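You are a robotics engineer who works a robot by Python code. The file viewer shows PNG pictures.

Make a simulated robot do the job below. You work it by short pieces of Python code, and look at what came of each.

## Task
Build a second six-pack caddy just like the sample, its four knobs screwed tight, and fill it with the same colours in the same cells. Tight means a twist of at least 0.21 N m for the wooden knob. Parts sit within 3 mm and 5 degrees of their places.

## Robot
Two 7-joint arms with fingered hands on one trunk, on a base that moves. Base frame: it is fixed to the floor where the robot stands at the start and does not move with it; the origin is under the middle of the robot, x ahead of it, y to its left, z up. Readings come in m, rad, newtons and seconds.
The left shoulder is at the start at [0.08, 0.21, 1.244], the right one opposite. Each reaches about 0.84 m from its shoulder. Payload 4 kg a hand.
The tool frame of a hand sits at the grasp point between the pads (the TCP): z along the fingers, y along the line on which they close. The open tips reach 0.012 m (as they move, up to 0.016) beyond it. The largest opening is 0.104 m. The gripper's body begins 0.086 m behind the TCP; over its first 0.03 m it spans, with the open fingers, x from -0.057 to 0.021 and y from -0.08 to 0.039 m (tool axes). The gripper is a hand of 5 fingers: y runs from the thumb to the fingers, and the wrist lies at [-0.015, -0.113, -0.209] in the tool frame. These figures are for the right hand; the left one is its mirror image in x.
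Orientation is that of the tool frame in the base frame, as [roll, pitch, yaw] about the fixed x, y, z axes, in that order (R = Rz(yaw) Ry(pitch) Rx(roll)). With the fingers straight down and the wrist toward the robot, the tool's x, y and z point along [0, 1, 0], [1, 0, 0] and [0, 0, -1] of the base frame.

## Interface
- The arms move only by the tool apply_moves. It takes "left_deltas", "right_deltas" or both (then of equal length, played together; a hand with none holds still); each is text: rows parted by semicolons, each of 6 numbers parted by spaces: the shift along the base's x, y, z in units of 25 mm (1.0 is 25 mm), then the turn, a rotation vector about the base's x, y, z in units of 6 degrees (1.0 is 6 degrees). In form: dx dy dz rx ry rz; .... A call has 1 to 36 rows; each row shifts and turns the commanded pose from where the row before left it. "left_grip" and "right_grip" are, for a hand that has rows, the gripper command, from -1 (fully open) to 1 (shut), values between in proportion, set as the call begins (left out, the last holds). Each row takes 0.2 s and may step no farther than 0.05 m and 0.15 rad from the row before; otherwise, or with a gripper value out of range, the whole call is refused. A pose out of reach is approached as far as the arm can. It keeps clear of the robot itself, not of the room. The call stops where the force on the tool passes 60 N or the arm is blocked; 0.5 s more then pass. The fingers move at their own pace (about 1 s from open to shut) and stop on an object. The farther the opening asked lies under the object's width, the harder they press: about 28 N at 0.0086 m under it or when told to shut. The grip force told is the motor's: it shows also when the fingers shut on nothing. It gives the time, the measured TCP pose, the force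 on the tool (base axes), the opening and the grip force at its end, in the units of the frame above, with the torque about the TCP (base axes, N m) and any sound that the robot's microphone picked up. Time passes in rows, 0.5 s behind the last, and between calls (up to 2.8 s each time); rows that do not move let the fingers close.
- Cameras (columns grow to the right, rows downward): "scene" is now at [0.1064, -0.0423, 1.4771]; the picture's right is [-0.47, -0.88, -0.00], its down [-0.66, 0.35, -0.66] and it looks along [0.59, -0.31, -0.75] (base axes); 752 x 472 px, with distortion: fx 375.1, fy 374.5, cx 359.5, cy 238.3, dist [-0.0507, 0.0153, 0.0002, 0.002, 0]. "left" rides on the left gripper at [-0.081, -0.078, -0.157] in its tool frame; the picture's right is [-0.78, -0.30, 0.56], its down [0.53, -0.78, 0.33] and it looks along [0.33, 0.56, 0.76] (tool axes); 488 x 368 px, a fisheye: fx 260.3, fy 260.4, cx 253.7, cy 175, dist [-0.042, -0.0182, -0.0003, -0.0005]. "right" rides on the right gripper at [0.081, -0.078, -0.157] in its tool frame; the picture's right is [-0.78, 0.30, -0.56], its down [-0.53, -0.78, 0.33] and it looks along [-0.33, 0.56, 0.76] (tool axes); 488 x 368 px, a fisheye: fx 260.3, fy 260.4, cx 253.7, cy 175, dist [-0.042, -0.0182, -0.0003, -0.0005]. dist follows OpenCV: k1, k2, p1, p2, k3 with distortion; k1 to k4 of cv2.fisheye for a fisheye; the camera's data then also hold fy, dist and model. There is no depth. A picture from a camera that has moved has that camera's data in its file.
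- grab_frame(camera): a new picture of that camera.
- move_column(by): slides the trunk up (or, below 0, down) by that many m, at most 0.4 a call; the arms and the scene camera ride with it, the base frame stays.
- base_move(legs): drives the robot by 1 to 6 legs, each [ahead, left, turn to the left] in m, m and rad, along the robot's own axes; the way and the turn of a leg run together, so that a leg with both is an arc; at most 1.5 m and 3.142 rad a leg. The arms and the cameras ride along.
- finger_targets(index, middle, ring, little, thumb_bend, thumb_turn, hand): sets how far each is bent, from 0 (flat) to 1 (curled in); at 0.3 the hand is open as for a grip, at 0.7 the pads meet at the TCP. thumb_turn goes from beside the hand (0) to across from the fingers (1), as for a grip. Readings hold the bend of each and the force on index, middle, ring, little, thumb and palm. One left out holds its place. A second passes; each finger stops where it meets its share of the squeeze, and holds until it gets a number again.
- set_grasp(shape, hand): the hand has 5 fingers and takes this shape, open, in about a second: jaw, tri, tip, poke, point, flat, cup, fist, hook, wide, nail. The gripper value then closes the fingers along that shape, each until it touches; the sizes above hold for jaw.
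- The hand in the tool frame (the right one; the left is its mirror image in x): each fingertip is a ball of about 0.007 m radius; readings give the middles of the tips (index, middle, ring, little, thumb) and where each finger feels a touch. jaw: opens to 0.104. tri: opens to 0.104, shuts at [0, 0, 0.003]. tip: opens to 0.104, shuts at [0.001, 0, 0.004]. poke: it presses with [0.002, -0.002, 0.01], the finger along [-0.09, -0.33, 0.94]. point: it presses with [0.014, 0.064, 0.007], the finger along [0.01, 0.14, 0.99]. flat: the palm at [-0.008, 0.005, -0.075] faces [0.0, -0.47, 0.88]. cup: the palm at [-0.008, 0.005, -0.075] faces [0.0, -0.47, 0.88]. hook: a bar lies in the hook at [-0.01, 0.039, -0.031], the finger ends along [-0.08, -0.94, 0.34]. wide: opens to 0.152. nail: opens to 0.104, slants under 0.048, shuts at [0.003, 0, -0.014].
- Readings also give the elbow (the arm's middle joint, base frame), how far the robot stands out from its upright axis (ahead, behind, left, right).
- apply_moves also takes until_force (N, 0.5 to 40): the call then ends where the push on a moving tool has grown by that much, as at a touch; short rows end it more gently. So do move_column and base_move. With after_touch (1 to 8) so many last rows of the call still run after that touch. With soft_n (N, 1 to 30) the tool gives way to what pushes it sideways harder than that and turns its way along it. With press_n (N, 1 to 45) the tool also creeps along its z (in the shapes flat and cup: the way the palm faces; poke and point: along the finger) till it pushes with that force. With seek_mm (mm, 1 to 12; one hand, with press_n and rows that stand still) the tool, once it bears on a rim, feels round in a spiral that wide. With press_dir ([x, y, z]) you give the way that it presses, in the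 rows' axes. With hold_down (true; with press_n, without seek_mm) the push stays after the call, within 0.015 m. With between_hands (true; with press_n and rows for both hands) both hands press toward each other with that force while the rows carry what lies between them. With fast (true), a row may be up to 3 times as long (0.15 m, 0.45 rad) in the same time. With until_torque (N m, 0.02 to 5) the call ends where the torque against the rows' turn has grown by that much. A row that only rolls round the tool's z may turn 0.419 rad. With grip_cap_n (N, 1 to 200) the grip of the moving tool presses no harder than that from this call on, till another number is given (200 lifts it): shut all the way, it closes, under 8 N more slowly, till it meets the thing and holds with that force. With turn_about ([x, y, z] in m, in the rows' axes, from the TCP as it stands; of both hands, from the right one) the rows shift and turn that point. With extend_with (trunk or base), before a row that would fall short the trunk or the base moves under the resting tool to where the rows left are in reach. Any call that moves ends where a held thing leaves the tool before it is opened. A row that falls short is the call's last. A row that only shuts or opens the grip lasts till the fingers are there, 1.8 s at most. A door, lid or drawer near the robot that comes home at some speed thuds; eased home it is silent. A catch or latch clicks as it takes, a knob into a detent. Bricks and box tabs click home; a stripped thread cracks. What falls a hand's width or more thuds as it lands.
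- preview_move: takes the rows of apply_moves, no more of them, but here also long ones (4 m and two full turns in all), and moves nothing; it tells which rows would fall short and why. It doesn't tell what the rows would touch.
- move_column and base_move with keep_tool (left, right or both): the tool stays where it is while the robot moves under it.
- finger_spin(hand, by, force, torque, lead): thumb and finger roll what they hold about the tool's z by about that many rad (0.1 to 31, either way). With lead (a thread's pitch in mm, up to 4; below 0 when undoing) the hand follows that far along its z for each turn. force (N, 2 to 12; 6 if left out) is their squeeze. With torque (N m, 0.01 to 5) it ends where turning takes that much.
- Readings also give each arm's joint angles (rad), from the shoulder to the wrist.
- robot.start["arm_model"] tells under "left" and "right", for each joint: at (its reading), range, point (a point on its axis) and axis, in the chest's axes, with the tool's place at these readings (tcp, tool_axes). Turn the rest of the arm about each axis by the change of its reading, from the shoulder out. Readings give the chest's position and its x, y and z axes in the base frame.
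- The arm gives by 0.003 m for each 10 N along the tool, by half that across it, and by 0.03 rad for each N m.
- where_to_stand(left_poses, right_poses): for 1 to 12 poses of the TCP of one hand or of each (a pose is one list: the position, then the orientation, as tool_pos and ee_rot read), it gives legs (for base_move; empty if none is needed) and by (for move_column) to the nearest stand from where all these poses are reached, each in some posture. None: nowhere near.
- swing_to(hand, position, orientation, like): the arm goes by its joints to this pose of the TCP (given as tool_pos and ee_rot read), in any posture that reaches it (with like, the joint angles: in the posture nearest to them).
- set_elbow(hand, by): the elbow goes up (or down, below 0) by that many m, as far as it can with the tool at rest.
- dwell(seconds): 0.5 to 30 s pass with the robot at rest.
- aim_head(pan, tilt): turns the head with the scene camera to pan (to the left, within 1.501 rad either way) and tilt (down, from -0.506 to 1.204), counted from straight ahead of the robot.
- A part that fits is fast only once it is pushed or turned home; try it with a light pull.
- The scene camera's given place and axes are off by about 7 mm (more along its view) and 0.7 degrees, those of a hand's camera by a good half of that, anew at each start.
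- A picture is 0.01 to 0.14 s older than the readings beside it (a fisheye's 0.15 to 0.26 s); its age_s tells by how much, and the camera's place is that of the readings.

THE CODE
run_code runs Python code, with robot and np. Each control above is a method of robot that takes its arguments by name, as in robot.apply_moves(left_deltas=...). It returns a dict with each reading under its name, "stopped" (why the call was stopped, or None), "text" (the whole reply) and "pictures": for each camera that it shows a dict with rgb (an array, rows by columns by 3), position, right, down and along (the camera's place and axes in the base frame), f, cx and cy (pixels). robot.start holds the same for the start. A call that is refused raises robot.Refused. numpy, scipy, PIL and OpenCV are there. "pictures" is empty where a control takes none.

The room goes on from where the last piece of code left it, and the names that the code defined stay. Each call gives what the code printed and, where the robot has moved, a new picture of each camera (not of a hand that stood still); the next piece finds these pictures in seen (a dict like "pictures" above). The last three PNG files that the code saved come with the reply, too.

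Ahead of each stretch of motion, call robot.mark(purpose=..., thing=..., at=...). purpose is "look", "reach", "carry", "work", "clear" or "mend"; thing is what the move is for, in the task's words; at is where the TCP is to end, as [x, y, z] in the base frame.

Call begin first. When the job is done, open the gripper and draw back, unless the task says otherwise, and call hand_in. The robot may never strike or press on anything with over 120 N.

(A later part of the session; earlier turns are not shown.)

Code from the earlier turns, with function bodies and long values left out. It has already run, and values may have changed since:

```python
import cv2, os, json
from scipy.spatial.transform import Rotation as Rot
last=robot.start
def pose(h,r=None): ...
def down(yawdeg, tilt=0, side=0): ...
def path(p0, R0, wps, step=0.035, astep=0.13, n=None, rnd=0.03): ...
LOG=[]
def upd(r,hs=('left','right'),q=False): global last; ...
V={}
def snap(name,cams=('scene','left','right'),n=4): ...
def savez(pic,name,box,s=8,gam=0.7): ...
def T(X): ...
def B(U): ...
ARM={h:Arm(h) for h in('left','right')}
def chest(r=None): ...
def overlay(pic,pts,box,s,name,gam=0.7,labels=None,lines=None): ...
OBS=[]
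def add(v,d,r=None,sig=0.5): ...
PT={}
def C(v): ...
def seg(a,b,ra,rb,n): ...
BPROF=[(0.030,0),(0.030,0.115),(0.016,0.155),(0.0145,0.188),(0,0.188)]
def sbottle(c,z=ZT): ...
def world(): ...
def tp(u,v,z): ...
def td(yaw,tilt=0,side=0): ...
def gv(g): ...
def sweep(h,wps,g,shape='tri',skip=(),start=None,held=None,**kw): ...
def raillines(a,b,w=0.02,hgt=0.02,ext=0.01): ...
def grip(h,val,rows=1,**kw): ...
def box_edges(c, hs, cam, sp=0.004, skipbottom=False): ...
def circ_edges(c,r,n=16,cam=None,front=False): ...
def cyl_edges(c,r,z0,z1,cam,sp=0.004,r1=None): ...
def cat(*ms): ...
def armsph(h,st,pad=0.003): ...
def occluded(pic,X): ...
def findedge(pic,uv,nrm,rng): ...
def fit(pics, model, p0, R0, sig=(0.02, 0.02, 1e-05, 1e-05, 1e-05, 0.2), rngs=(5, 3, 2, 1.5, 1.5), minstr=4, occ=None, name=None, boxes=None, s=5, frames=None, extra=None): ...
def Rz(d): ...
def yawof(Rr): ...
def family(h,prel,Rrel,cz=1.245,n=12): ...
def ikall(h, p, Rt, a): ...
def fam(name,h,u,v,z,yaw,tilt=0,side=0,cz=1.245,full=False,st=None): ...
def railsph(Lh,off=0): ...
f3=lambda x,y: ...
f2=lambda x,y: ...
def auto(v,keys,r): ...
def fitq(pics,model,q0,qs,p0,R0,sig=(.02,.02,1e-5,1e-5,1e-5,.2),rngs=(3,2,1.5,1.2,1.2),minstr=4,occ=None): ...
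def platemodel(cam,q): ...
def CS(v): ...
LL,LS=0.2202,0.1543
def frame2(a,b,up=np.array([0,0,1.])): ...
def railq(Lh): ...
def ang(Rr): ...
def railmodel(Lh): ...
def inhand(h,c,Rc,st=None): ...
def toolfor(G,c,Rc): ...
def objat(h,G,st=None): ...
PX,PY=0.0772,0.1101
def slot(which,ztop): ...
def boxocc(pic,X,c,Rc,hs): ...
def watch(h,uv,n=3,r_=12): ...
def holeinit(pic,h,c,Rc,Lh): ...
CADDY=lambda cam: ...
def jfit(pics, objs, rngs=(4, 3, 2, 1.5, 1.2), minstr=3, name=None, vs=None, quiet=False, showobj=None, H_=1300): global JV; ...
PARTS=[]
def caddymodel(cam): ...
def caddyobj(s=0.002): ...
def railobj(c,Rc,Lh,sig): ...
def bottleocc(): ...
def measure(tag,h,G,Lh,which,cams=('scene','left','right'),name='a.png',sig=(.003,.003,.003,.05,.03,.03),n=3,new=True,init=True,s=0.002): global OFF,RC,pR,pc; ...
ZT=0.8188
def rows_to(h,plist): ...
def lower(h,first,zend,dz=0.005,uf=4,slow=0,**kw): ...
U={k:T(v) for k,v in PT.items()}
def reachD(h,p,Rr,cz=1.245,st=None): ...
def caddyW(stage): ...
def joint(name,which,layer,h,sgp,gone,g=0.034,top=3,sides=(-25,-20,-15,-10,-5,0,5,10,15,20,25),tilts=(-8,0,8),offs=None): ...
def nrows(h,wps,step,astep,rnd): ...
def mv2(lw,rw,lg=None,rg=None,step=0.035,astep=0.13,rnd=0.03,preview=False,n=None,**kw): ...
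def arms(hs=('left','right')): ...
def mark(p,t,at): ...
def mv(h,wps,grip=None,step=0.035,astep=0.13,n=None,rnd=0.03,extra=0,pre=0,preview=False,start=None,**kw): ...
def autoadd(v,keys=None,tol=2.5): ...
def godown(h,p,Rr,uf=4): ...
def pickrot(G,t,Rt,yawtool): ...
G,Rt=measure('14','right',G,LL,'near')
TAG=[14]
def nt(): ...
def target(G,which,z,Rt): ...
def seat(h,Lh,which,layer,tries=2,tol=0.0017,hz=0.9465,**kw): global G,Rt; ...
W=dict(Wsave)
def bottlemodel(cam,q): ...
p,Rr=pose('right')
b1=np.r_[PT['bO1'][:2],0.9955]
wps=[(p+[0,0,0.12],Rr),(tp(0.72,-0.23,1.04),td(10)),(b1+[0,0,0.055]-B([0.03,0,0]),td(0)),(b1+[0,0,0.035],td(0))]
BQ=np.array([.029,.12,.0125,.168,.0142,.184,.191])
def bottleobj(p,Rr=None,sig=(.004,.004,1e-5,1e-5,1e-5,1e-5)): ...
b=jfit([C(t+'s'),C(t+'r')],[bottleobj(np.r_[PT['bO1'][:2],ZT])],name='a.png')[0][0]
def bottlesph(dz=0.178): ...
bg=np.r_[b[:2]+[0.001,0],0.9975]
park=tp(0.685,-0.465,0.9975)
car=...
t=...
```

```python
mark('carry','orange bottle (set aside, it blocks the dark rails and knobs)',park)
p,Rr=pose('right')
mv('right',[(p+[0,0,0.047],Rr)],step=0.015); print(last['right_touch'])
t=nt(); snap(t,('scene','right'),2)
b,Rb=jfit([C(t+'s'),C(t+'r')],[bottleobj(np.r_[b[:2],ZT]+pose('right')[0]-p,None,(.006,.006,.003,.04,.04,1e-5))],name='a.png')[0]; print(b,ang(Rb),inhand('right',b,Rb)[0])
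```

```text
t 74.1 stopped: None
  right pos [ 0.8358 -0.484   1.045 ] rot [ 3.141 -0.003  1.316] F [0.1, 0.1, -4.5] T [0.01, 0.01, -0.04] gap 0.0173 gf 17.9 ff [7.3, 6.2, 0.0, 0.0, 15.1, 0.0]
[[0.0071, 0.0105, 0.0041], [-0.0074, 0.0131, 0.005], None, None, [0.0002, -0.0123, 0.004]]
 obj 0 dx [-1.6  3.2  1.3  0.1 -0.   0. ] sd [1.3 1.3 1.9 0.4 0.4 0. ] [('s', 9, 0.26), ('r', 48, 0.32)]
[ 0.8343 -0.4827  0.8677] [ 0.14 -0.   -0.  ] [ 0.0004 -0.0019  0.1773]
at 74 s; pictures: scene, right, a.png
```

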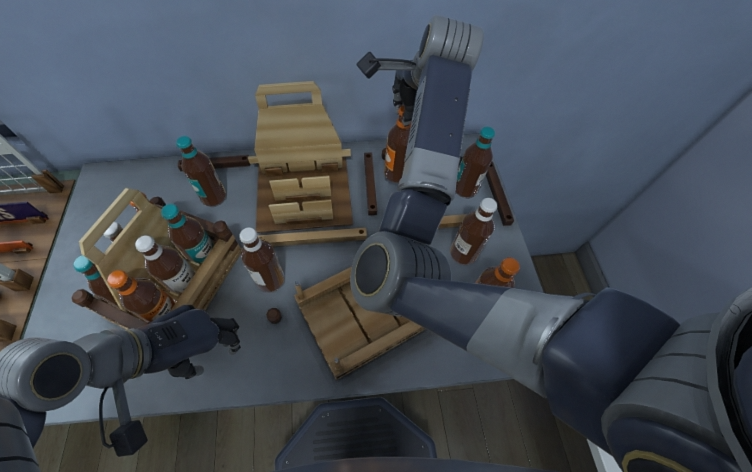

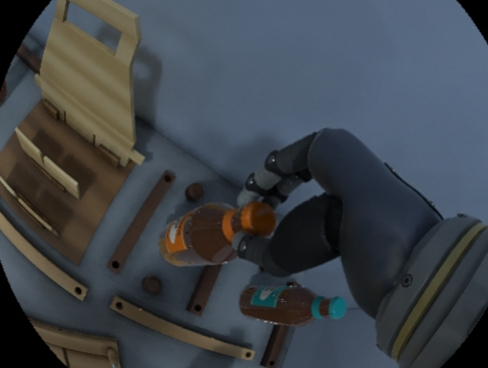

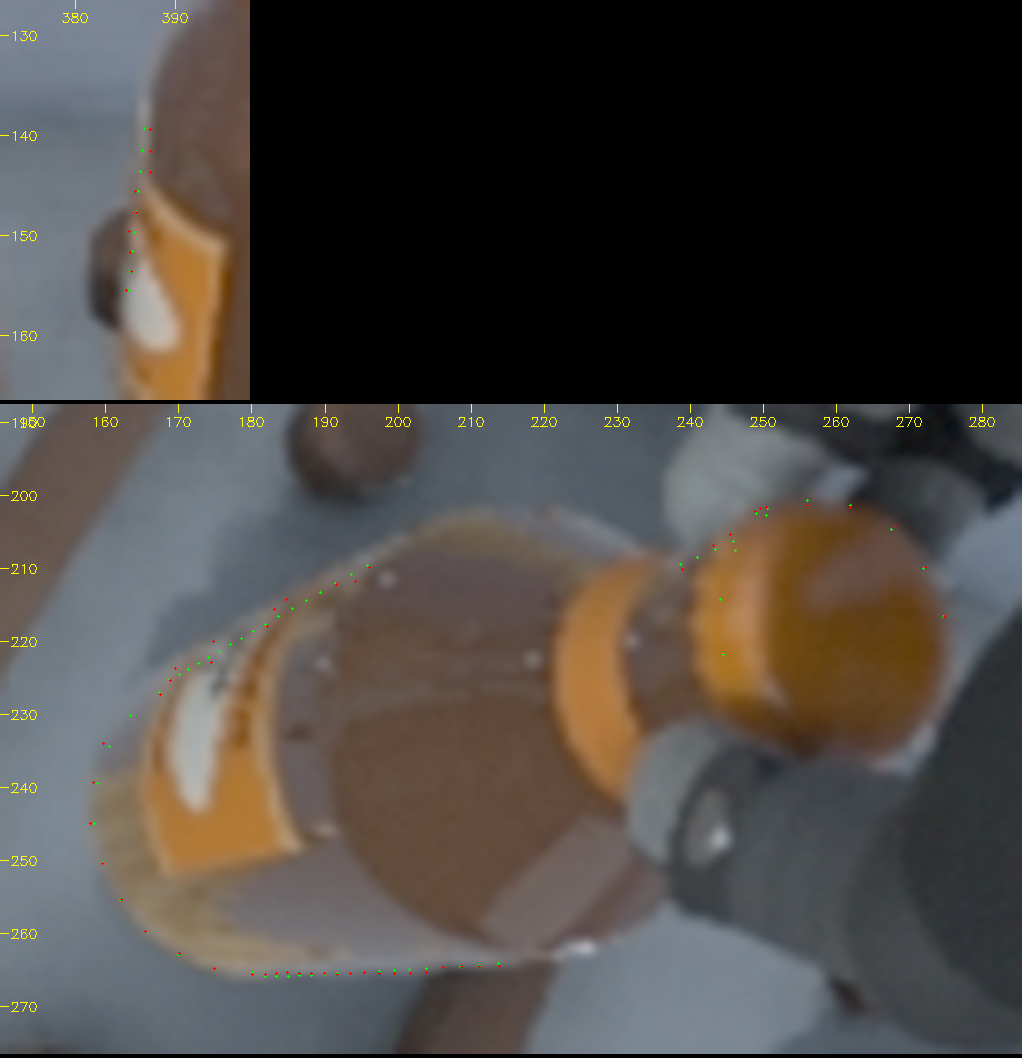

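```python
if mv('right',car[1:],preview=True,rnd=0.02,step=0.025):
    mv('right',car[1:],rnd=0.02,step=0.025); arms(('right',))
    p,Rr=pose('right')
    mv('right',[(np.r_[p[:2],0.993],Rr)],step=0.005,until_force=3.5); print(last['text'][-300:])
t=nt(); snap(t,n=2)
```

```text
17 every row is in reach
t 78.0 stopped: None
  right pos [ 0.5441 -0.6246  1.0113] rot [ 3.139 -0.003  1.316] F [-0.1, -0.2, -4.5] T [0.01, -0.01, 0.01] gap 0.0174 gf 17.9 ff [8.6, 7.8, 0.0, 0.0, 15.6, 0.1]
   right q [-0.379, 0.464, 1.288, 2.0, 0.084, -1.744, -0.942] elbow [ 0.472 -0.243  1.062] tcp [ 0.685 -0.466  1.011] chest 1.3306
t 79.5 stopped: stopped in row 5 (right hand): the force on the tool changed by as much as was asked; the commanded pose now lies on the row's line, as far along as the tool got
  right pos [ 0.5443 -0.6243  0.9993] rot [ 3.141 -0.004  1.316] F [-0.1, 0.3, -4.3] T [-0.03, 0.0, 0.01] gap 0.018 gf 17.5 ff [8.9, 7.9, 0.0, 0.0, 16.0, 0.0]
0.1683, 1.3301]
chest axes: [[0.9666, -0.2562, -0.0018], [0.2562, 0.9666, 0.0001], [0.0017, -0.0005, 1.0]]
head pan, tilt: [-0.099, 1.049]
stopped in row 5 (right hand): the force on the tool changed by as much as was asked; the commanded pose now lies on the row's line, as far along as the tool got
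at 79 s; pictures: scene, right
```

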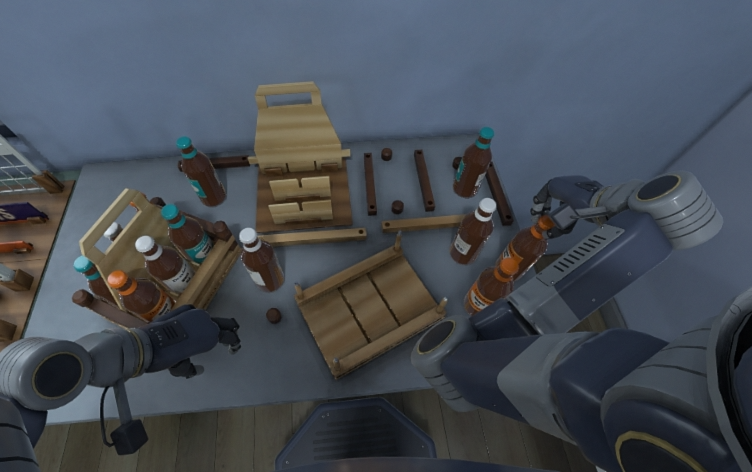

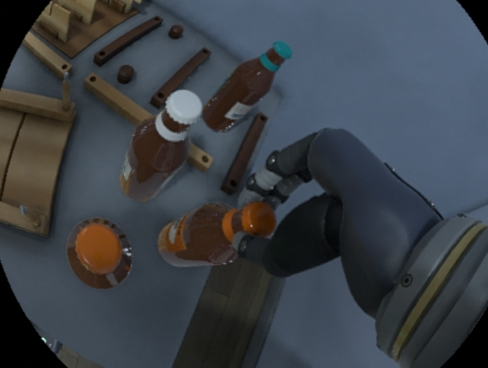

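```python
p,Rr=pose('right')
mv('right',[(p-[0,0,0.0022],Rr)],n=1)
p,Rr=pose('right'); mark('clear','orange bottle',p+[0,0,0.06])
grip('right',gv(0.05))
mv('right',[(p+[0,0,0.062],Rr)],step=0.025)
c2,R2=frame2(PT['DR2f'],PT['DR2b'])
mark('reach','short dark rail',np.r_[c2[:2],0.834])
upd(robot.base_move(legs=[[0.08,0.0,0.0]])); arms(); print(last['robot x, y, heading'])
ST=np.r_[T(np.r_[last['robot x, y, heading'][:2],0])[:2],0]; print(ST)
t=nt(); snap(t,n=3)
b=jfit([C(t+'s'),C(t+'r')],[bottleobj(np.r_[p[:2],ZT])],name='a.png')[0][0]; print(T(b))
OBS[:]=[(o[0],'bO1old' if o[1]=='bO1' else o[1],o[2],o[3]) for o in OBS]; PT['bO1old']=PT['bO1']; PT['bO1']=np.r_[b[:2],1.0075]; U['bO1']=T(PT['bO1']); W['bO1']=sbottle(U['bO1'])
y2=yawof(R2)+90; Rg=down(y2,0,-8)
wps=[(tp(0.86,-0.33,1.06),td(45,0,-4)),(np.r_[c2[:2],0.97]-B([0.01,0.01,0]),Rg),(np.r_[c2[:2],0.875],Rg)]
sweep('right',wps,0.04); mv('right',wps,preview=True)
```

```text
t 80.0 stopped: None
  right pos [ 0.5449 -0.6235  1.0001] rot [ 3.139 -0.003  1.316] F [0.2, 1.1, -0.5] T [0.01, -0.01, -0.01] gap 0.018 gf 18.1 ff [8.9, 10.2, 0.0, 0.1, 17.1, 0.1]
t 82.0 stopped: None
  right pos [ 0.5428 -0.6232  0.9981] rot [ 3.141 -0.004  1.318] F [0.4, 0.0, 0.7] T [0.04, 0.0, 0.03] gap 0.0503 gf 0.0 ff [0.1, 0.0, 0.1, 0.0, 0.0, 0.0]
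t 83.1 stopped: None
  right pos [ 0.5463 -0.6243  1.0601] rot [ 3.14  -0.003  1.305] F [-0.1, 1.0, -0.2] T [0.03, 0.0, 0.01] gap 0.0503 gf 0.0 ff [0.0, 0.1, 0.1, 0.0, 0.0, 0.1]
t 84.8 stopped: None
  left pos [ 0.6175 -0.0579  0.9498] rot [-3.136  0.007  0.36 ] F [-0.3, -0.4, 0.8] T [-0.02, 0.02, -0.01] gap 0.0412 gf 0.1 ff [0.0, 0.0, 0.0, 0.0, 0.0, 0.1]
  right pos [ 0.6218 -0.6447  1.0602] rot [ 3.14  -0.003  1.305] F [-0.5, 0.0, -0.1] T [0.02, 0.03, -0.01] gap 0.0503 gf 0.1 ff [0.0, 0.0, 0.1, 0.1, 0.0, 0.0]
   left q [-0.963, -1.014, 0.819, 2.238, 1.115, -0.941, -0.771] elbow [0.281 0.319 1.182] tcp [0.612 0.101 0.95 ] chest 1.3305
   right q [-0.23, 0.599, 1.122, 2.051, -0.028, -1.909, -0.941] elbow [ 0.593 -0.259  1.078] tcp [ 0.765 -0.466  1.06 ] chest 1.3305
[0.3262, -0.1851, -0.258]
[ 0.3625 -0.0963  0.    ]
 obj 0 dx [-2.6  0.9  0.   0.  -0.   0. ] sd [1.1 1.1 0.  0.  0.  0. ] [('r', 64, 0.41)]
[ 0.6826 -0.4646  0.8188]
hand clear [(29, 'DR2', 49), (39, 'handle', 49), (45, 'div2', 49), (56, 'bO1', 0)] of 50
17 every row is in reach
at 85 s; pictures: scene, right, left, a.png
```

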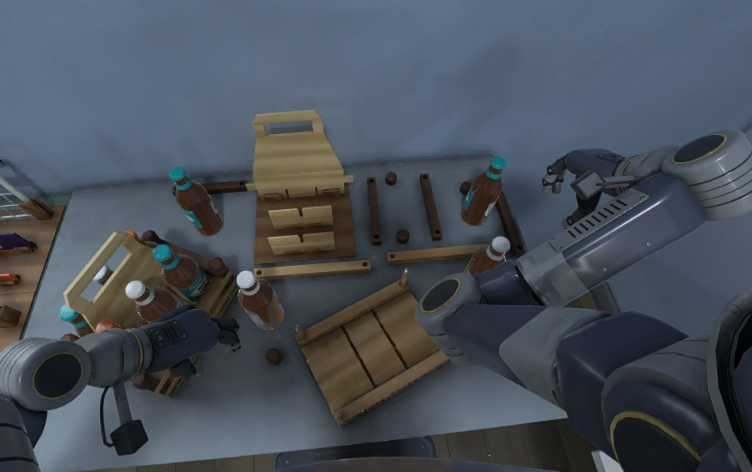

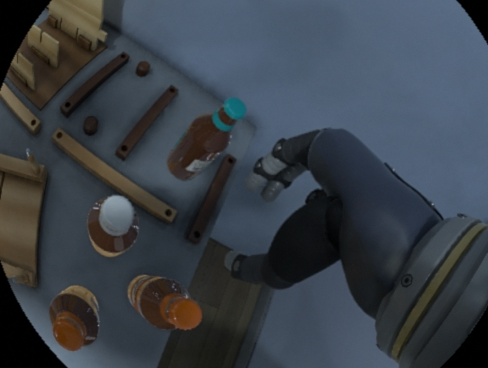

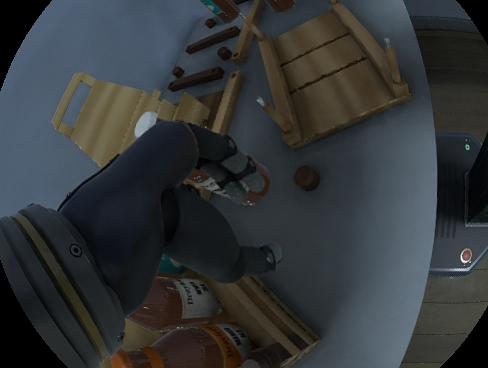

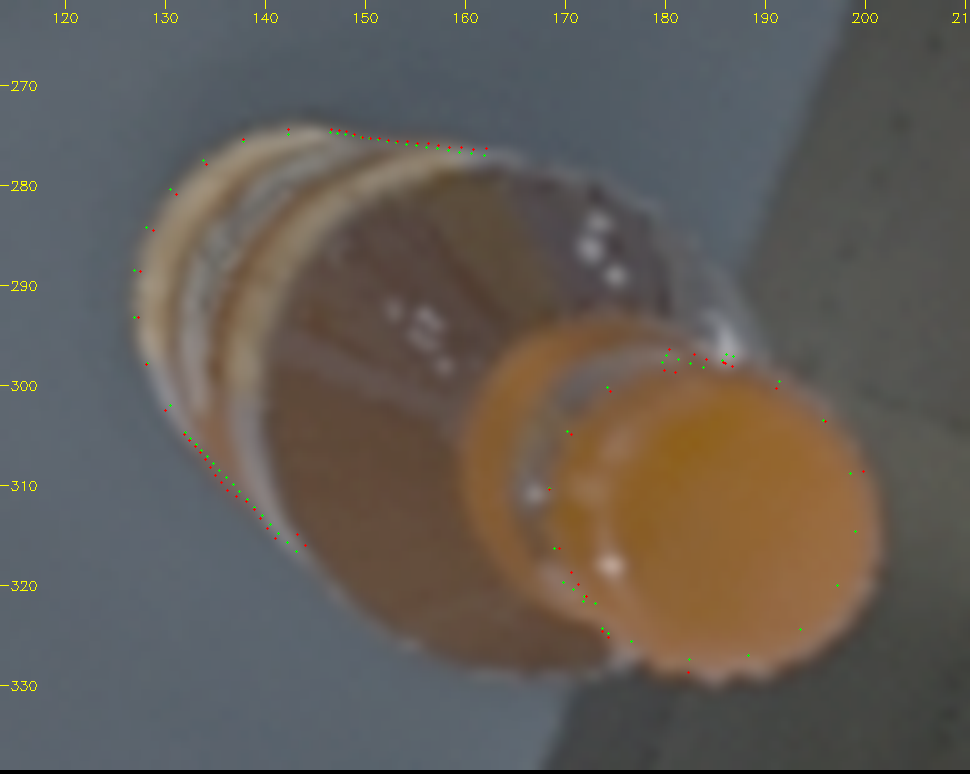

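```python
def armclear(h,wps,start=None,st=None,rnd=0.03,sw=(-90,-60,-30,-15,0,15,30,60,90),skip=(),cz=None,base=None):
    p0,R0=start or pose(h); ps,Rs=path(p0,R0,wps,step=0.03,astep=0.12,rnd=rnd); c,Rc=chest(st); sg=1 if h=='left' else -1; out={}
    if cz: c=np.r_[c[:2],cz]
    if base is not None: c=c+B(base)
    for a in sw:
        best=(9,None,None); ml=9
        for i,(p,r) in enumerate(zip(ps,Rs)):
            s=ikall(h,Rc.T@(p-c),Rc.T@r.as_matrix(),np.radians(a))
            if not s: ml=-9; continue
            ml=min(ml,s[0][0]); el=c+Rc@s[0][2]; sh=c+Rc@np.array([0.078,0.21*sg,0]); wr=p+r.apply([0.015*sg,-0.113,-0.209])
            sp=np.array(seg(sh,el,0.05,0.045,7)+[np.r_[el,0.055]]+seg(el,wr,0.042,0.042,9)); X=T(sp[:,:3])
            for k,f in W.items():
                if k[0] in 'bhsct' and k not in skip:
                    d=(f(X)-sp[:,3]).min()
                    if d<best[0]: best=(d,k,i)
        out[a]=(round(best[0]*1000),best[1],best[2],round(ml,2))
    print(' arm',len(ps),out)
def simq(h,q,ps,Rs,st):
    c,Rc=chest(st); A=ARM[h]; q=np.array(q,float); E=[]
    for p,r in zip(ps,Rs):
        pt=Rc.T@(p-c); Rt_=Rc.T@r.as_matrix()
        for it in range(4):
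            x,Rr,P,Ax=A.fk(q); J=np.r_[np.cross(Ax,x-P).T,Ax.T]; e=np.r_[pt-x,cv2.Rodrigues(Rt_@Rr.T)[0].ravel()]
            q=np.clip(q+J.T@np.linalg.solve(J@J.T+1e-5*np.eye(6),e),A.rng[:,0],A.rng[:,1])
        E.append(T(c+Rc@A.fk(q)[2][3]))
    return q,np.array(E)
for i in range(1,len(LOG)):
    a,b_=LOG[i-1],LOG[i]
    for h in('left','right'):
        pa,Ra=pose(h,a);pb,Rb=pose(h,b_)
        if np.linalg.norm(pa-pb)>0.09 and np.linalg.norm(np.array(a['chest position'])-b_['chest position'])<0.02:
            ps,Rs=path(pa,Ra,[(pb,Rb)],0.01,0.04); q,E=simq(h,a[h+'_joint angles'],ps,Rs,a); print(h,b_['t'],E[-1].round(2),T(np.array(b_[h+'_elbow'])).round(2))
armclear('right',wps+[(np.r_[c2[:2],0.834],Rg)])
ps,Rs=path(*pose('right'),wps+[(np.r_[c2[:2],0.834],Rg)],0.01,0.04); q,E=simq('right',last['right_joint angles'],ps,Rs,last); print(E[::7].round(2),q)
```

```text
left 6.9 [0.16 0.   1.09] [ 0.16 -0.    1.1 ]
left 19.8 [ 0.04 -0.06  1.24] [ 0.04 -0.06  1.25]
left 34.3 [ 0.31 -0.14  1.17] [ 0.31 -0.14  1.17]
left 41.9 [ 0.34 -0.05  1.07] [0.2  0.31 1.18]
right 47.2 [ 0.35 -0.48  1.08] [ 0.34 -0.51  1.1 ]
right 56.5 [ 0.2  -0.38  1.08] [ 0.3 -0.5  1.1]
right 62.5 [ 0.3  -0.49  1.1 ] [ 0.3  -0.49  1.1 ]
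right 68.5 [ 0.56 -0.16  1.15] [ 0.56 -0.17  1.14]
right 78.0 [ 0.47 -0.25  1.05] [ 0.47 -0.24  1.06]
 arm 21 {-90: (66, 'bT1', 20, 0.36), -60: (66, 'bT1', 20, 0.13), -30: (66, 'bT1', 20, 0.06), -15: (40, 'bO2', 5, 0.1), 0: (13, 'bO2', 8, 0.18), 15: (18, 'bO2', 11, 0.29), 30: (36, 'bW1', 20, 0.3), 60: (53, 'bW1', 20, 0.14), 90: (61, 'bT1', 20, 0.16)}
[[ 0.59 -0.26  1.08]
 [ 0.59 -0.25  1.08]
 [ 0.6  -0.24  1.08]
 [ 0.6  -0.24  1.09]
 [ 0.61 -0.23  1.09]
 [ 0.61 -0.23  1.1 ]
 [ 0.63 -0.23  1.11]
 [ 0.63 -0.24  1.11]
 [ 0.63 -0.25  1.11]] [-0.2316  0.7797  0.6866  0.6147  0.2047 -1.3123 -1.9114]
at 85 s; pictures: none, as the robot has not moved
```

```python
def plan(h,wps,g=0.04,held=None,skip=(),rnd=0.03,shape='tri',pv=True):
    sweep(h,wps,g,shape,skip=skip,held=held,rnd=rnd)
    ps,Rs=path(*pose(h),wps,0.012,0.045,None,rnd); q,E=simq(h,last[h+'_joint angles'],ps,Rs,last); c,Rc=chest(); sg=1 if h=='left' else -1; sh=T(c+Rc@np.array([0.078,0.21*sg,0])); best={}
    for p,r,el in zip(ps,Rs,E):
        wr=T(p+r.apply([0.015*sg,-0.113,-0.209])); sp=np.array(seg(sh,el,0.05,0.045,7)+[np.r_[el,0.055]]+seg(el,wr,0.042,0.042,9))
        for k,f in W.items():
            if k[0] in 'bhsct' and k not in skip: best[k]=min(best.get(k,9),(f(sp[:,:3])-sp[:,3]).min())
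    print('arm clear',sorted([(round(v*1000),k) for k,v in best.items()])[:3],'end q',q.round(2),'elbow',E[-1].round(2))
    return mv(h,wps,preview=True,rnd=rnd) if pv else None
mv('right',wps,grip=gv(0.038)); arms(('right',))
t=nt(); snap(t,('scene','right'),3)
c2,R2=jfit([C(t+'s'),C(t+'r')],[railobj(c2,R2,LS,[.003,.003,.001,1e-5,1e-5,.03])]+bottleocc(),name='a.png')[0]; print(T(c2),yawof(R2),inhand('right',c2,R2)[0])
```

```text
t 88.6 stopped: None
  right pos [ 0.8593 -0.4286  0.8735] rot [-3.14   0.137  2.831] F [0.4, 0.7, 1.2] T [0.03, -0.03, -0.01] gap 0.0368 gf 0.0 ff [0.1, 0.0, 0.0, 0.1, 0.1, 0.1]
   right q [-0.271, 0.764, 0.651, 0.787, 0.227, -1.442, -1.829] elbow [ 0.626 -0.247  1.102] tcp [ 0.94  -0.197  0.874] chest 1.3302
 obj 0 dx [-0.4  0.  -0.1 -0.  -0.  -0.1] sd [0.9 1.  0.9 0.  0.  0.2] [('s', 138, 0.21), ('r', 115, 0.13)]
[ 0.9408 -0.1959  0.8387] -17.85053112964666 [0.0039 0.0008 0.0346]
at 89 s; pictures: scene, right, a.png
```

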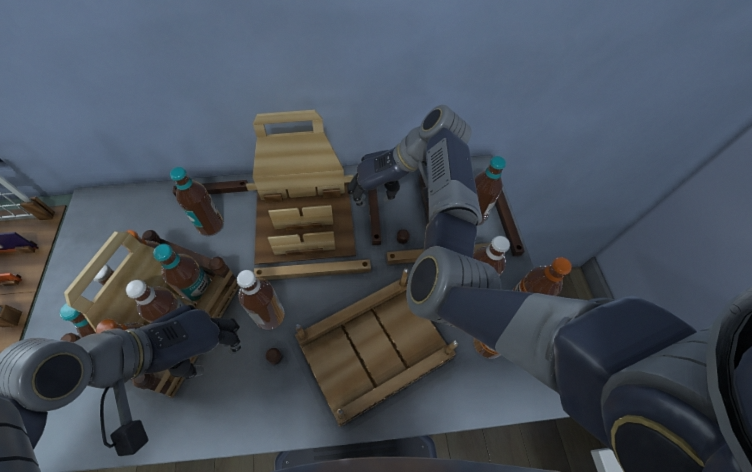

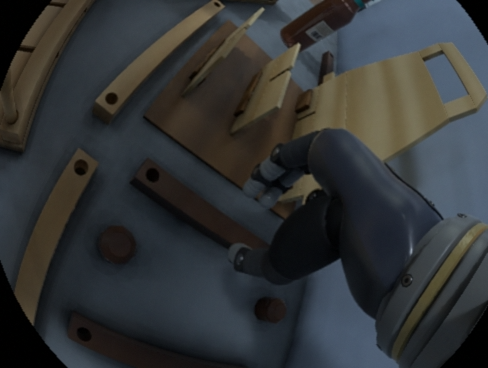

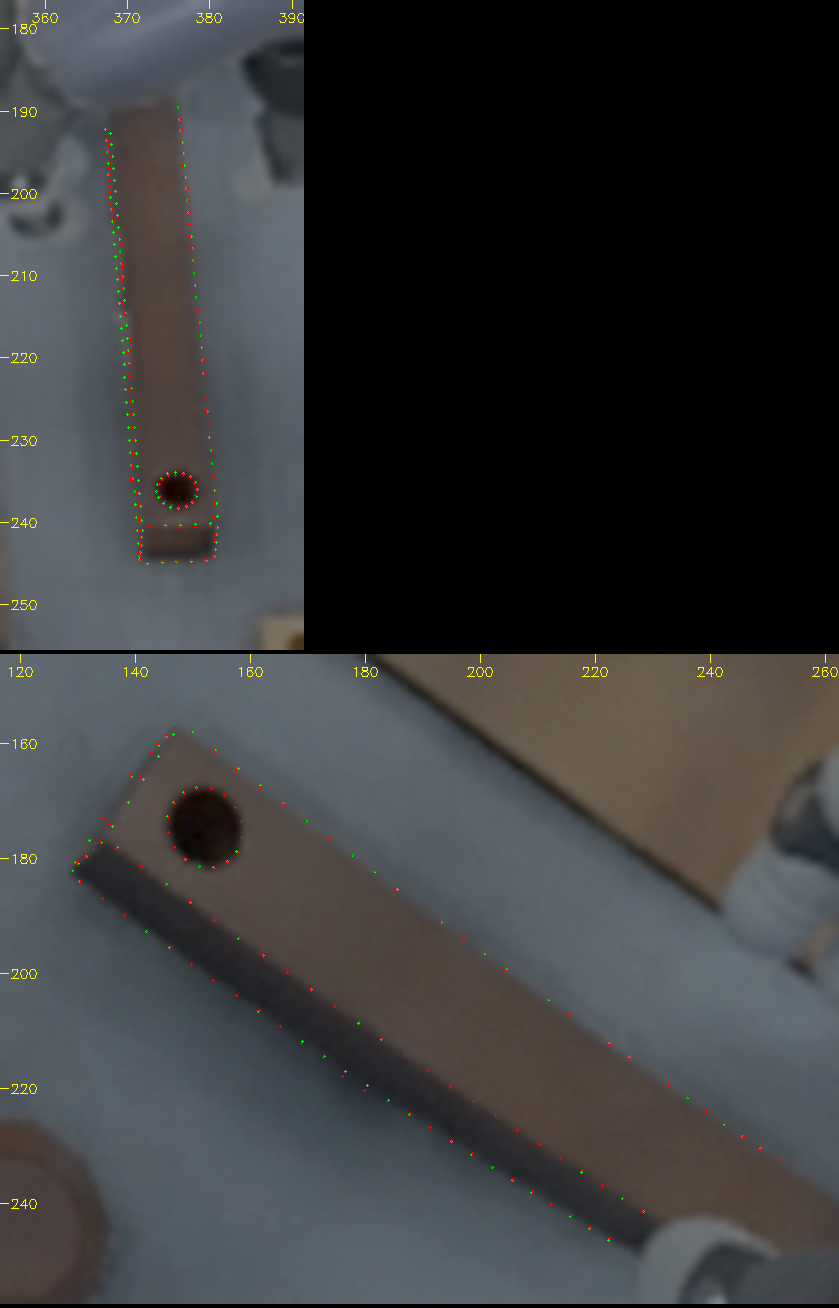

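```python
def pickrail(h,name,c,Rc,Lh,p,Rr,cap=10):
    global G
    if not godown(h,p,Rr): return False
    grip(h,1.0,grip_cap_n=cap); print(last[h+'_touch'])
    t=nt(); snap(t,('scene',h),3)
    c,Rc=jfit([C(t+'s'),C(t+h[0])],[railobj(c,Rc,Lh,[.003,.003,.001,.02,1e-5,.03])]+bottleocc(),name='a.png')[0]
    G=inhand(h,c,Rc); print(G[0],ang(G[1])); W.pop(name,None); return True
def heldrail(G,Lh): return np.array([np.r_[G[0]+G[1].apply([x,0,-0.01]),0.0145] for x in np.linspace(-Lh/2,Lh/2,16)])
if pickrail('right','DR2',c2,R2,LS,np.r_[c2[:2],0.8335],Rg):
    end=pickrot(G,*slot('left',0.951),113); p,Rr=pose('right')
    wps=[(p+[0,0,0.07],Rr),(tp(0.86,-0.18,0.975),td(92,0,-8)),(end[0]+[0,0,0.028]+B([0.03,-0.02,0]),end[1]),end]
    ok=plan('right',wps,0.02,heldrail(G,LS))
```

```text
t 90.6 stopped: None
  right pos [ 0.8614 -0.4282  0.8351] rot [-3.141  0.145  2.832] F [-0.2, -0.6, -0.1] T [0.01, 0.01, -0.01] gap 0.0368 gf 0.0 ff [0.0, 0.0, 0.0, 0.1, 0.1, 0.0]
t 91.9 stopped: None
  right pos [ 0.8615 -0.4281  0.8355] rot [-3.141  0.145  2.832] F [-0.2, 0.0, 0.7] T [-0.01, 0.02, 0.0] gap 0.014 gf 10.0 ff [3.2, 1.2, 0.0, 0.1, 4.3, 0.0]
[[0.0094, 0.0071, 0.0057], [-0.0083, 0.0062, 0.0038], None, None, [0.0003, -0.0122, 0.0028]]
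 obj 0 dx [ 1.5 -1.8 -0.  -0.  -0.   0. ] sd [0.8 0.9 0.8 0.7 0.  0.2] [('s', 98, 0.16), ('r', 110, 0.19)]
[-0.0009 -0.0023 -0.0031] [ 179.98   -8.35 -179.91]
hand clear [(23, 'handle', 0), (49, 'div2', 0), (54, 'tB', 40), (59, 'bT1', 0)] of 48
held clear [(3, 'tA', 47), (4, 'tB', 47), (29, 'k3', 1), (30, 'LR3', 1)]
arm clear [(67, 'bT1'), (71, 'bW1'), (93, 'bO2')] end q [-1.14 -0.1   0.43  2.01  0.61 -1.57 -1.2 ] elbow [ 0.41 -0.35  1.03]
17 every row is in reach
at 92 s; pictures: scene, right, a.png
```

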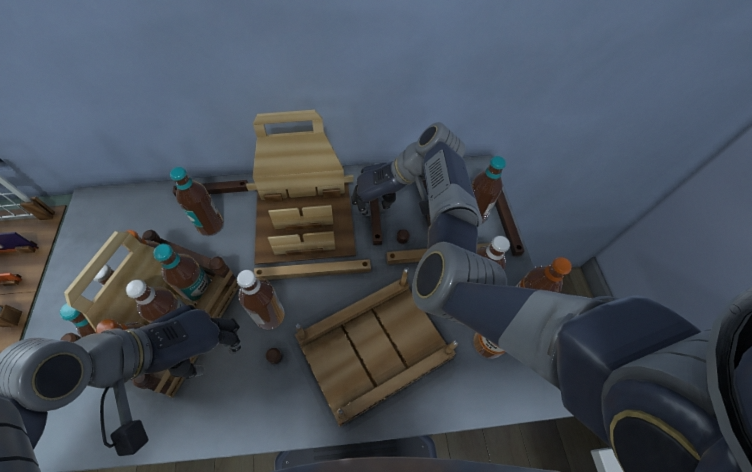

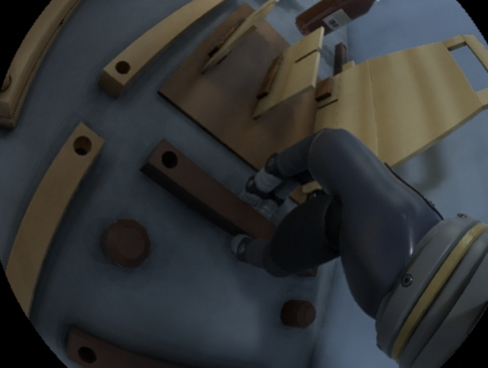

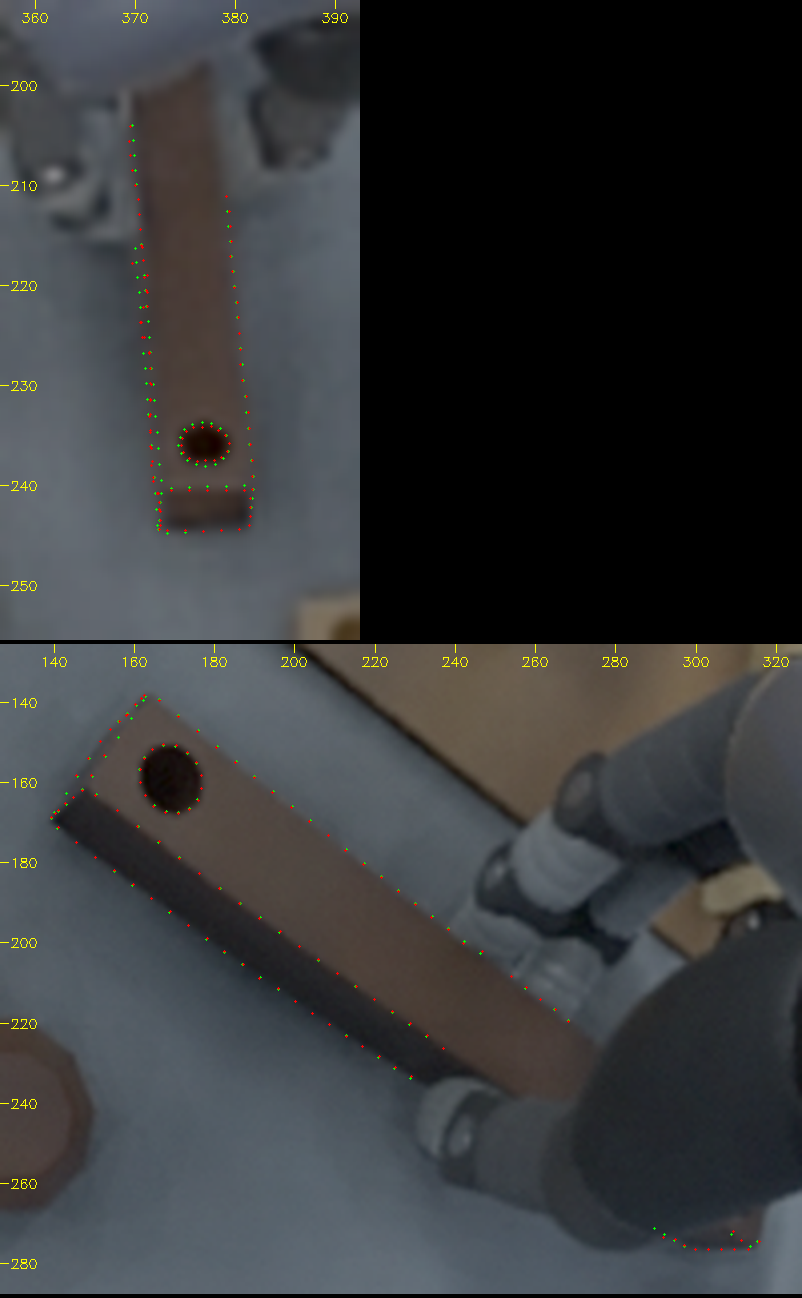

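```python
mark('carry','short dark rail',toolfor(G,*slot('left',0.87))[0])
mv('right',wps,step=0.03,pre=1); arms(('right',))
G,Rt=measure(nt(),'right',G,LS,'left')
```

```text
t 97.0 stopped: None
  right pos [ 0.5528 -0.2054  0.947 ] rot [ 3.138  0.144 -2.994] F [0.4, 0.0, -1.3] T [-0.01, 0.02, 0.02] gap 0.014 gf 10.3 ff [5.7, 3.9, 0.0, 0.0, 9.6, 0.1]
   right q [-1.121, -0.096, 0.415, 2.018, 0.613, -1.569, -1.201] elbow [ 0.413 -0.35   1.031] tcp [ 0.587 -0.058  0.947] chest 1.33
 obj 0 dx [-0.3  1.3  2.5  0.1  0.3  3.2] sd [0.6 0.6 0.3 0.8 0.2 0.2] [('s', 100, 0.22), ('l', 126, 0.28), ('r', 79, 0.47)]
 obj 1 dx [-0.2  1.3  0.  -0.  -0.  -0.3] sd [0.7 0.7 0.  0.  0.  0.1] [('s', 156, 0.3), ('l', 296, 0.37), ('r', 375, 0.29)]
rail [ 0.5523 -0.2065  0.9527] [0.31 0.33 9.62] plate [ 0.5695 -0.3128  0.8306] 8.16
 hole bottom vs post (along,across,z) [-2.  -0.3] 0.9322
 hole bottom vs post (along,across,z) [-2.  -4.2] 0.9331
at 97 s; pictures: scene, right, a.png
```

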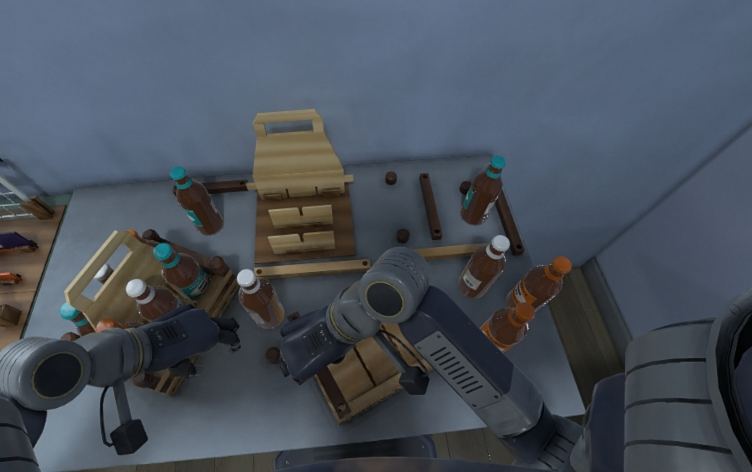

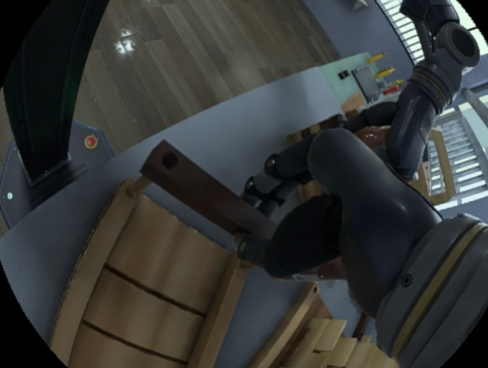

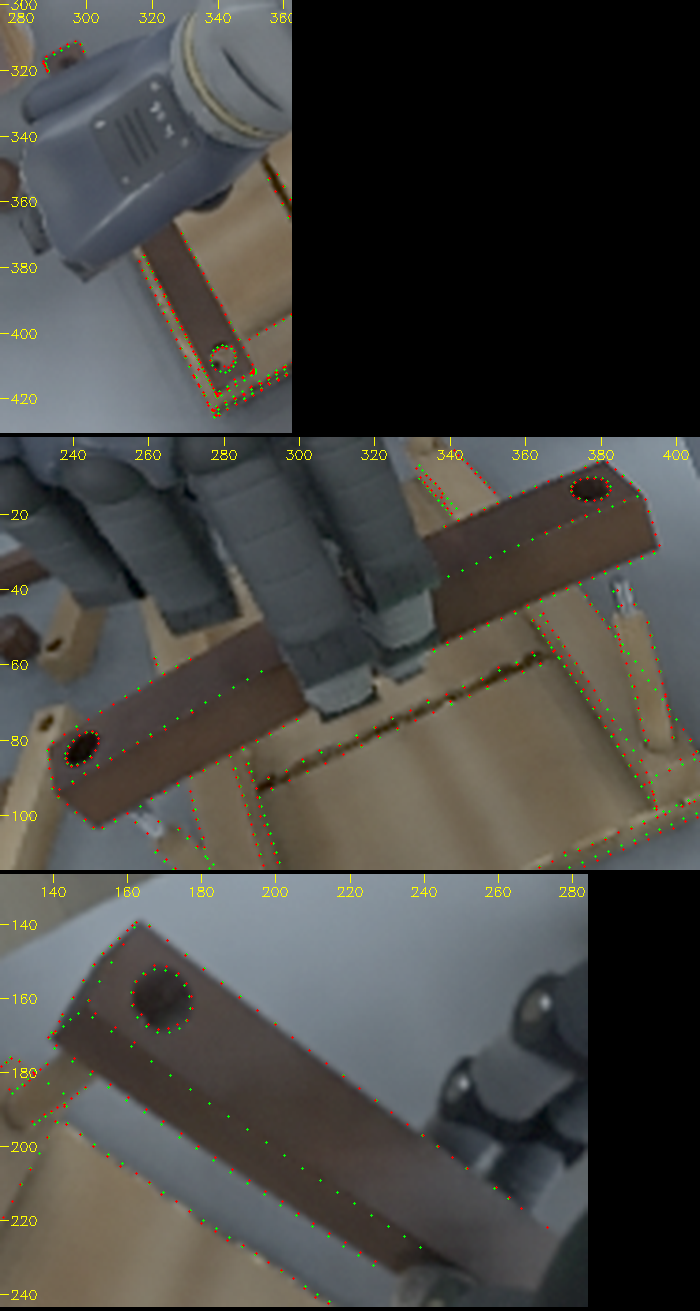

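```python
G,Rt=measure(str(TAG[0]),'right',G,LS,'left',new=False,init=False)
seat('right',LS,'left',2)
snap(nt(),n=2); savez(V[str(TAG[0])+'l'],'c.png',(220,0,440,170),6,0.6)
```

```text
obj 0 dx [-0.   0.2  0.1 -0.  -0.   0.1] sd [0.6 0.6 0.3 0.8 0.2 0.2] [('s', 100, 0.19), ('l', 127, 0.3), ('r', 79, 0.45)]
 obj 1 dx [-0.   0.2  0.  -0.  -0.  -0. ] sd [0.7 0.7 0.  0.  0.  0.1] [('s', 154, 0.31), ('l', 296, 0.37), ('r', 375, 0.29)]
rail [ 0.5522 -0.2062  0.9528] [0.27 0.31 9.71] plate [ 0.5694 -0.3126  0.8306] 8.16
 hole bottom vs post (along,across,z) [-2.  -0.2] 0.9324
 hole bottom vs post (along,across,z) [-2.  -4.3] 0.9332
t 97.9 stopped: None
  right pos [ 0.5549 -0.2017  0.9401] rot [ 3.14   0.149 -3.017] F [-0.1, -0.6, -0.7] T [0.03, 0.03, 0.02] gap 0.014 gf 9.7 ff [5.6, 3.9, 0.1, 0.0, 9.7, 0.0]
 obj 0 dx [-0.1 -1.6 -0.3  0.6 -0.2 -0.1] sd [0.6 0.6 0.3 1.  0.2 0.2] [('s', 81, 0.2), ('l', 121, 0.29), ('r', 89, 0.39)]
 obj 1 dx [-0.6  0.   0.  -0.  -0.   0.1] sd [0.7 0.7 0.  0.  0.  0.1] [('s', 124, 0.3), ('l', 274, 0.36), ('r', 366, 0.27)]
rail [ 0.5545 -0.2042  0.9456] [ 0.74 -0.13  8.29] plate [ 0.5688 -0.3127  0.8306] 8.21
 hole bottom vs post (along,across,z) [ 1.3 -0.2] 0.9258
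 hole bottom vs post (along,across,z) [ 1.3 -0.4] 0.9254
t 102.3 stopped: stopped in row 19 (right hand): the force on the tool changed by as much as was asked; the commanded pose now lies on the row's line, as far along as the tool got
  right pos [ 0.5545 -0.201   0.8667] rot [-3.133  0.144 -3.017] F [-0.3, 0.8, 2.4] T [-0.01, -0.01, 0.0] gap 0.0129 gf 10.2 ff [6.2, 4.7, 0.1, 0.0, 10.9, 0.0]
rail top [ 0.5541 -0.2034  0.8722] want 0.8695
at 102 s; pictures: scene, right, a.png, c.png
```

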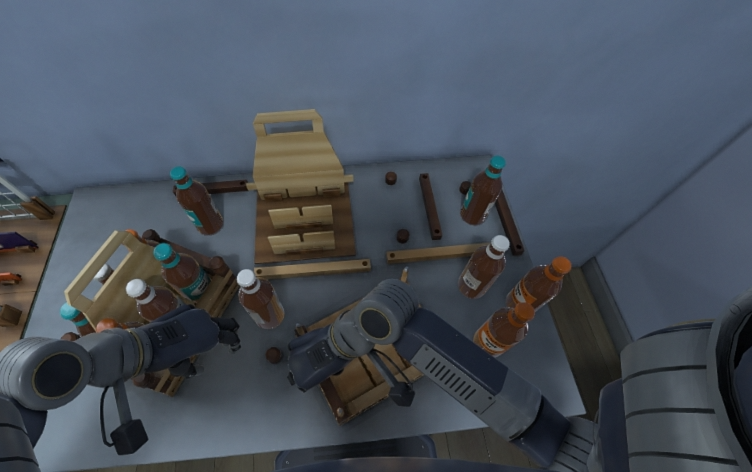

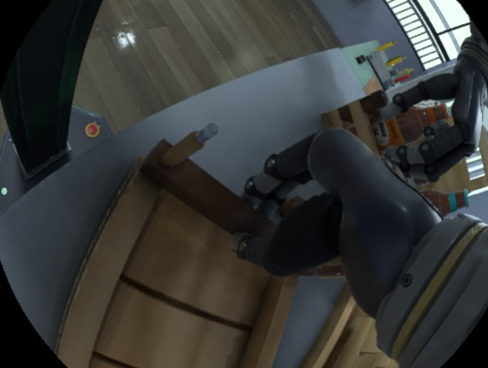

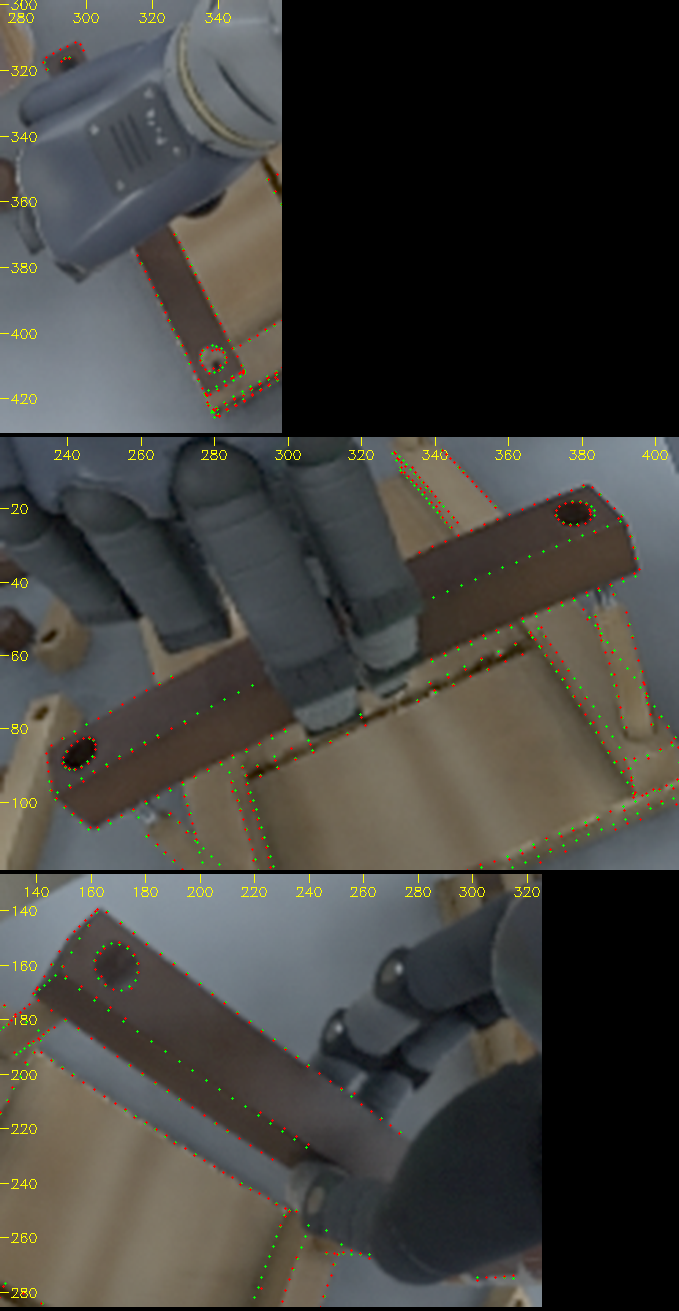

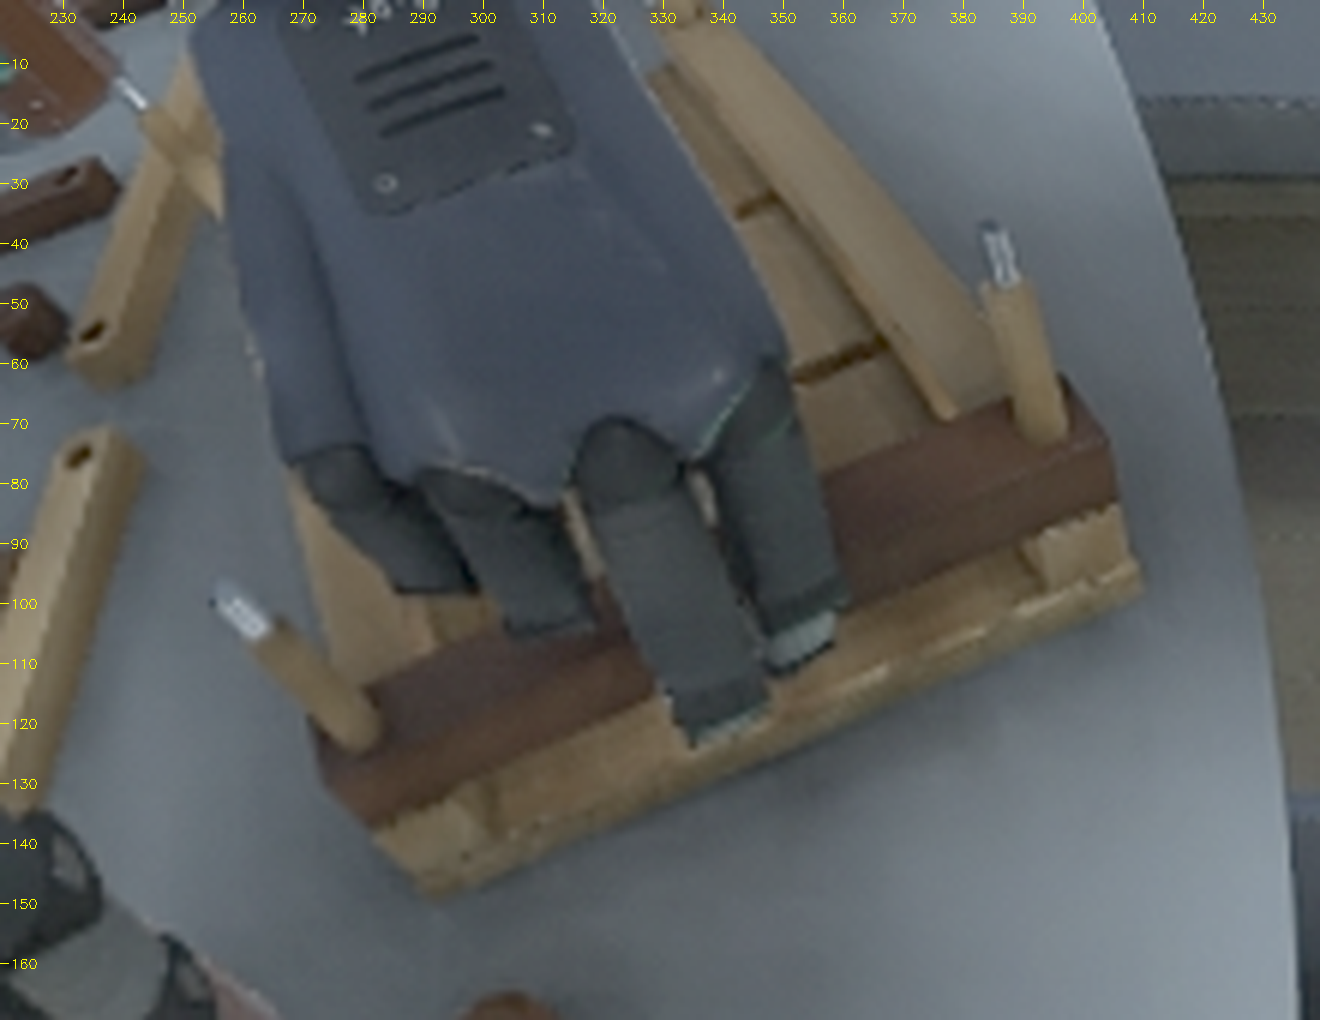

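```python
PARTS.append(([0,PY,0.03],[PX+0.0107,0.01,0.01]))
c3,R3=frame2(PT['DR3f'],PT['DR3b']); y3=yawof(R3)-90; Rg=down(y3,0,0); p,Rr=pose('right')
wps=[(p+[0,0,0.09],Rr),(tp(0.70,-0.13,1.0),td(50)),(tp(0.85,-0.24,1.0),td(-30)),(np.r_[c3[:2],0.96]+B([-0.01,0.01,0]),Rg),(np.r_[c3[:2],0.875],Rg)]
ok=plan('right',wps+[(np.r_[c3[:2],0.834],Rg)],0.04,skip=('DR3',))
```

```text
hand clear [(18, 'bT1', 112), (27, 'tB', 1), (48, 'tA', 0), (48, 'wall', 110)] of 113
arm clear [(93, 'handle'), (105, 'bO2'), (119, 'tA')] end q [-0.37  0.87  0.73  0.45 -1.23 -1.35  1.83] elbow [ 0.64 -0.22  1.13]
Traceback (most recent call last):
  File "code58", line 5, in <module>
    ok=plan('right',wps+[(np.r_[c3[:2],0.834],Rg)],0.04,skip=('DR3',))
  File "code54", line 10, in plan
    return mv(h,wps,preview=True,rnd=rnd) if pv else None
           ~~^^^^^^^^^^^^^^^^^^^^^^^^^^^^
  File "code40", line 9, in mv
    r=robot.preview_move(**a); print(len(rows),r['text'].split('\n'+h+' fingertips')[0]); return 'every row is in reach' in r['text']
Refused: the rows must be a list of 1 to 36 entries
at 102 s; pictures: none, as the robot has not moved
```

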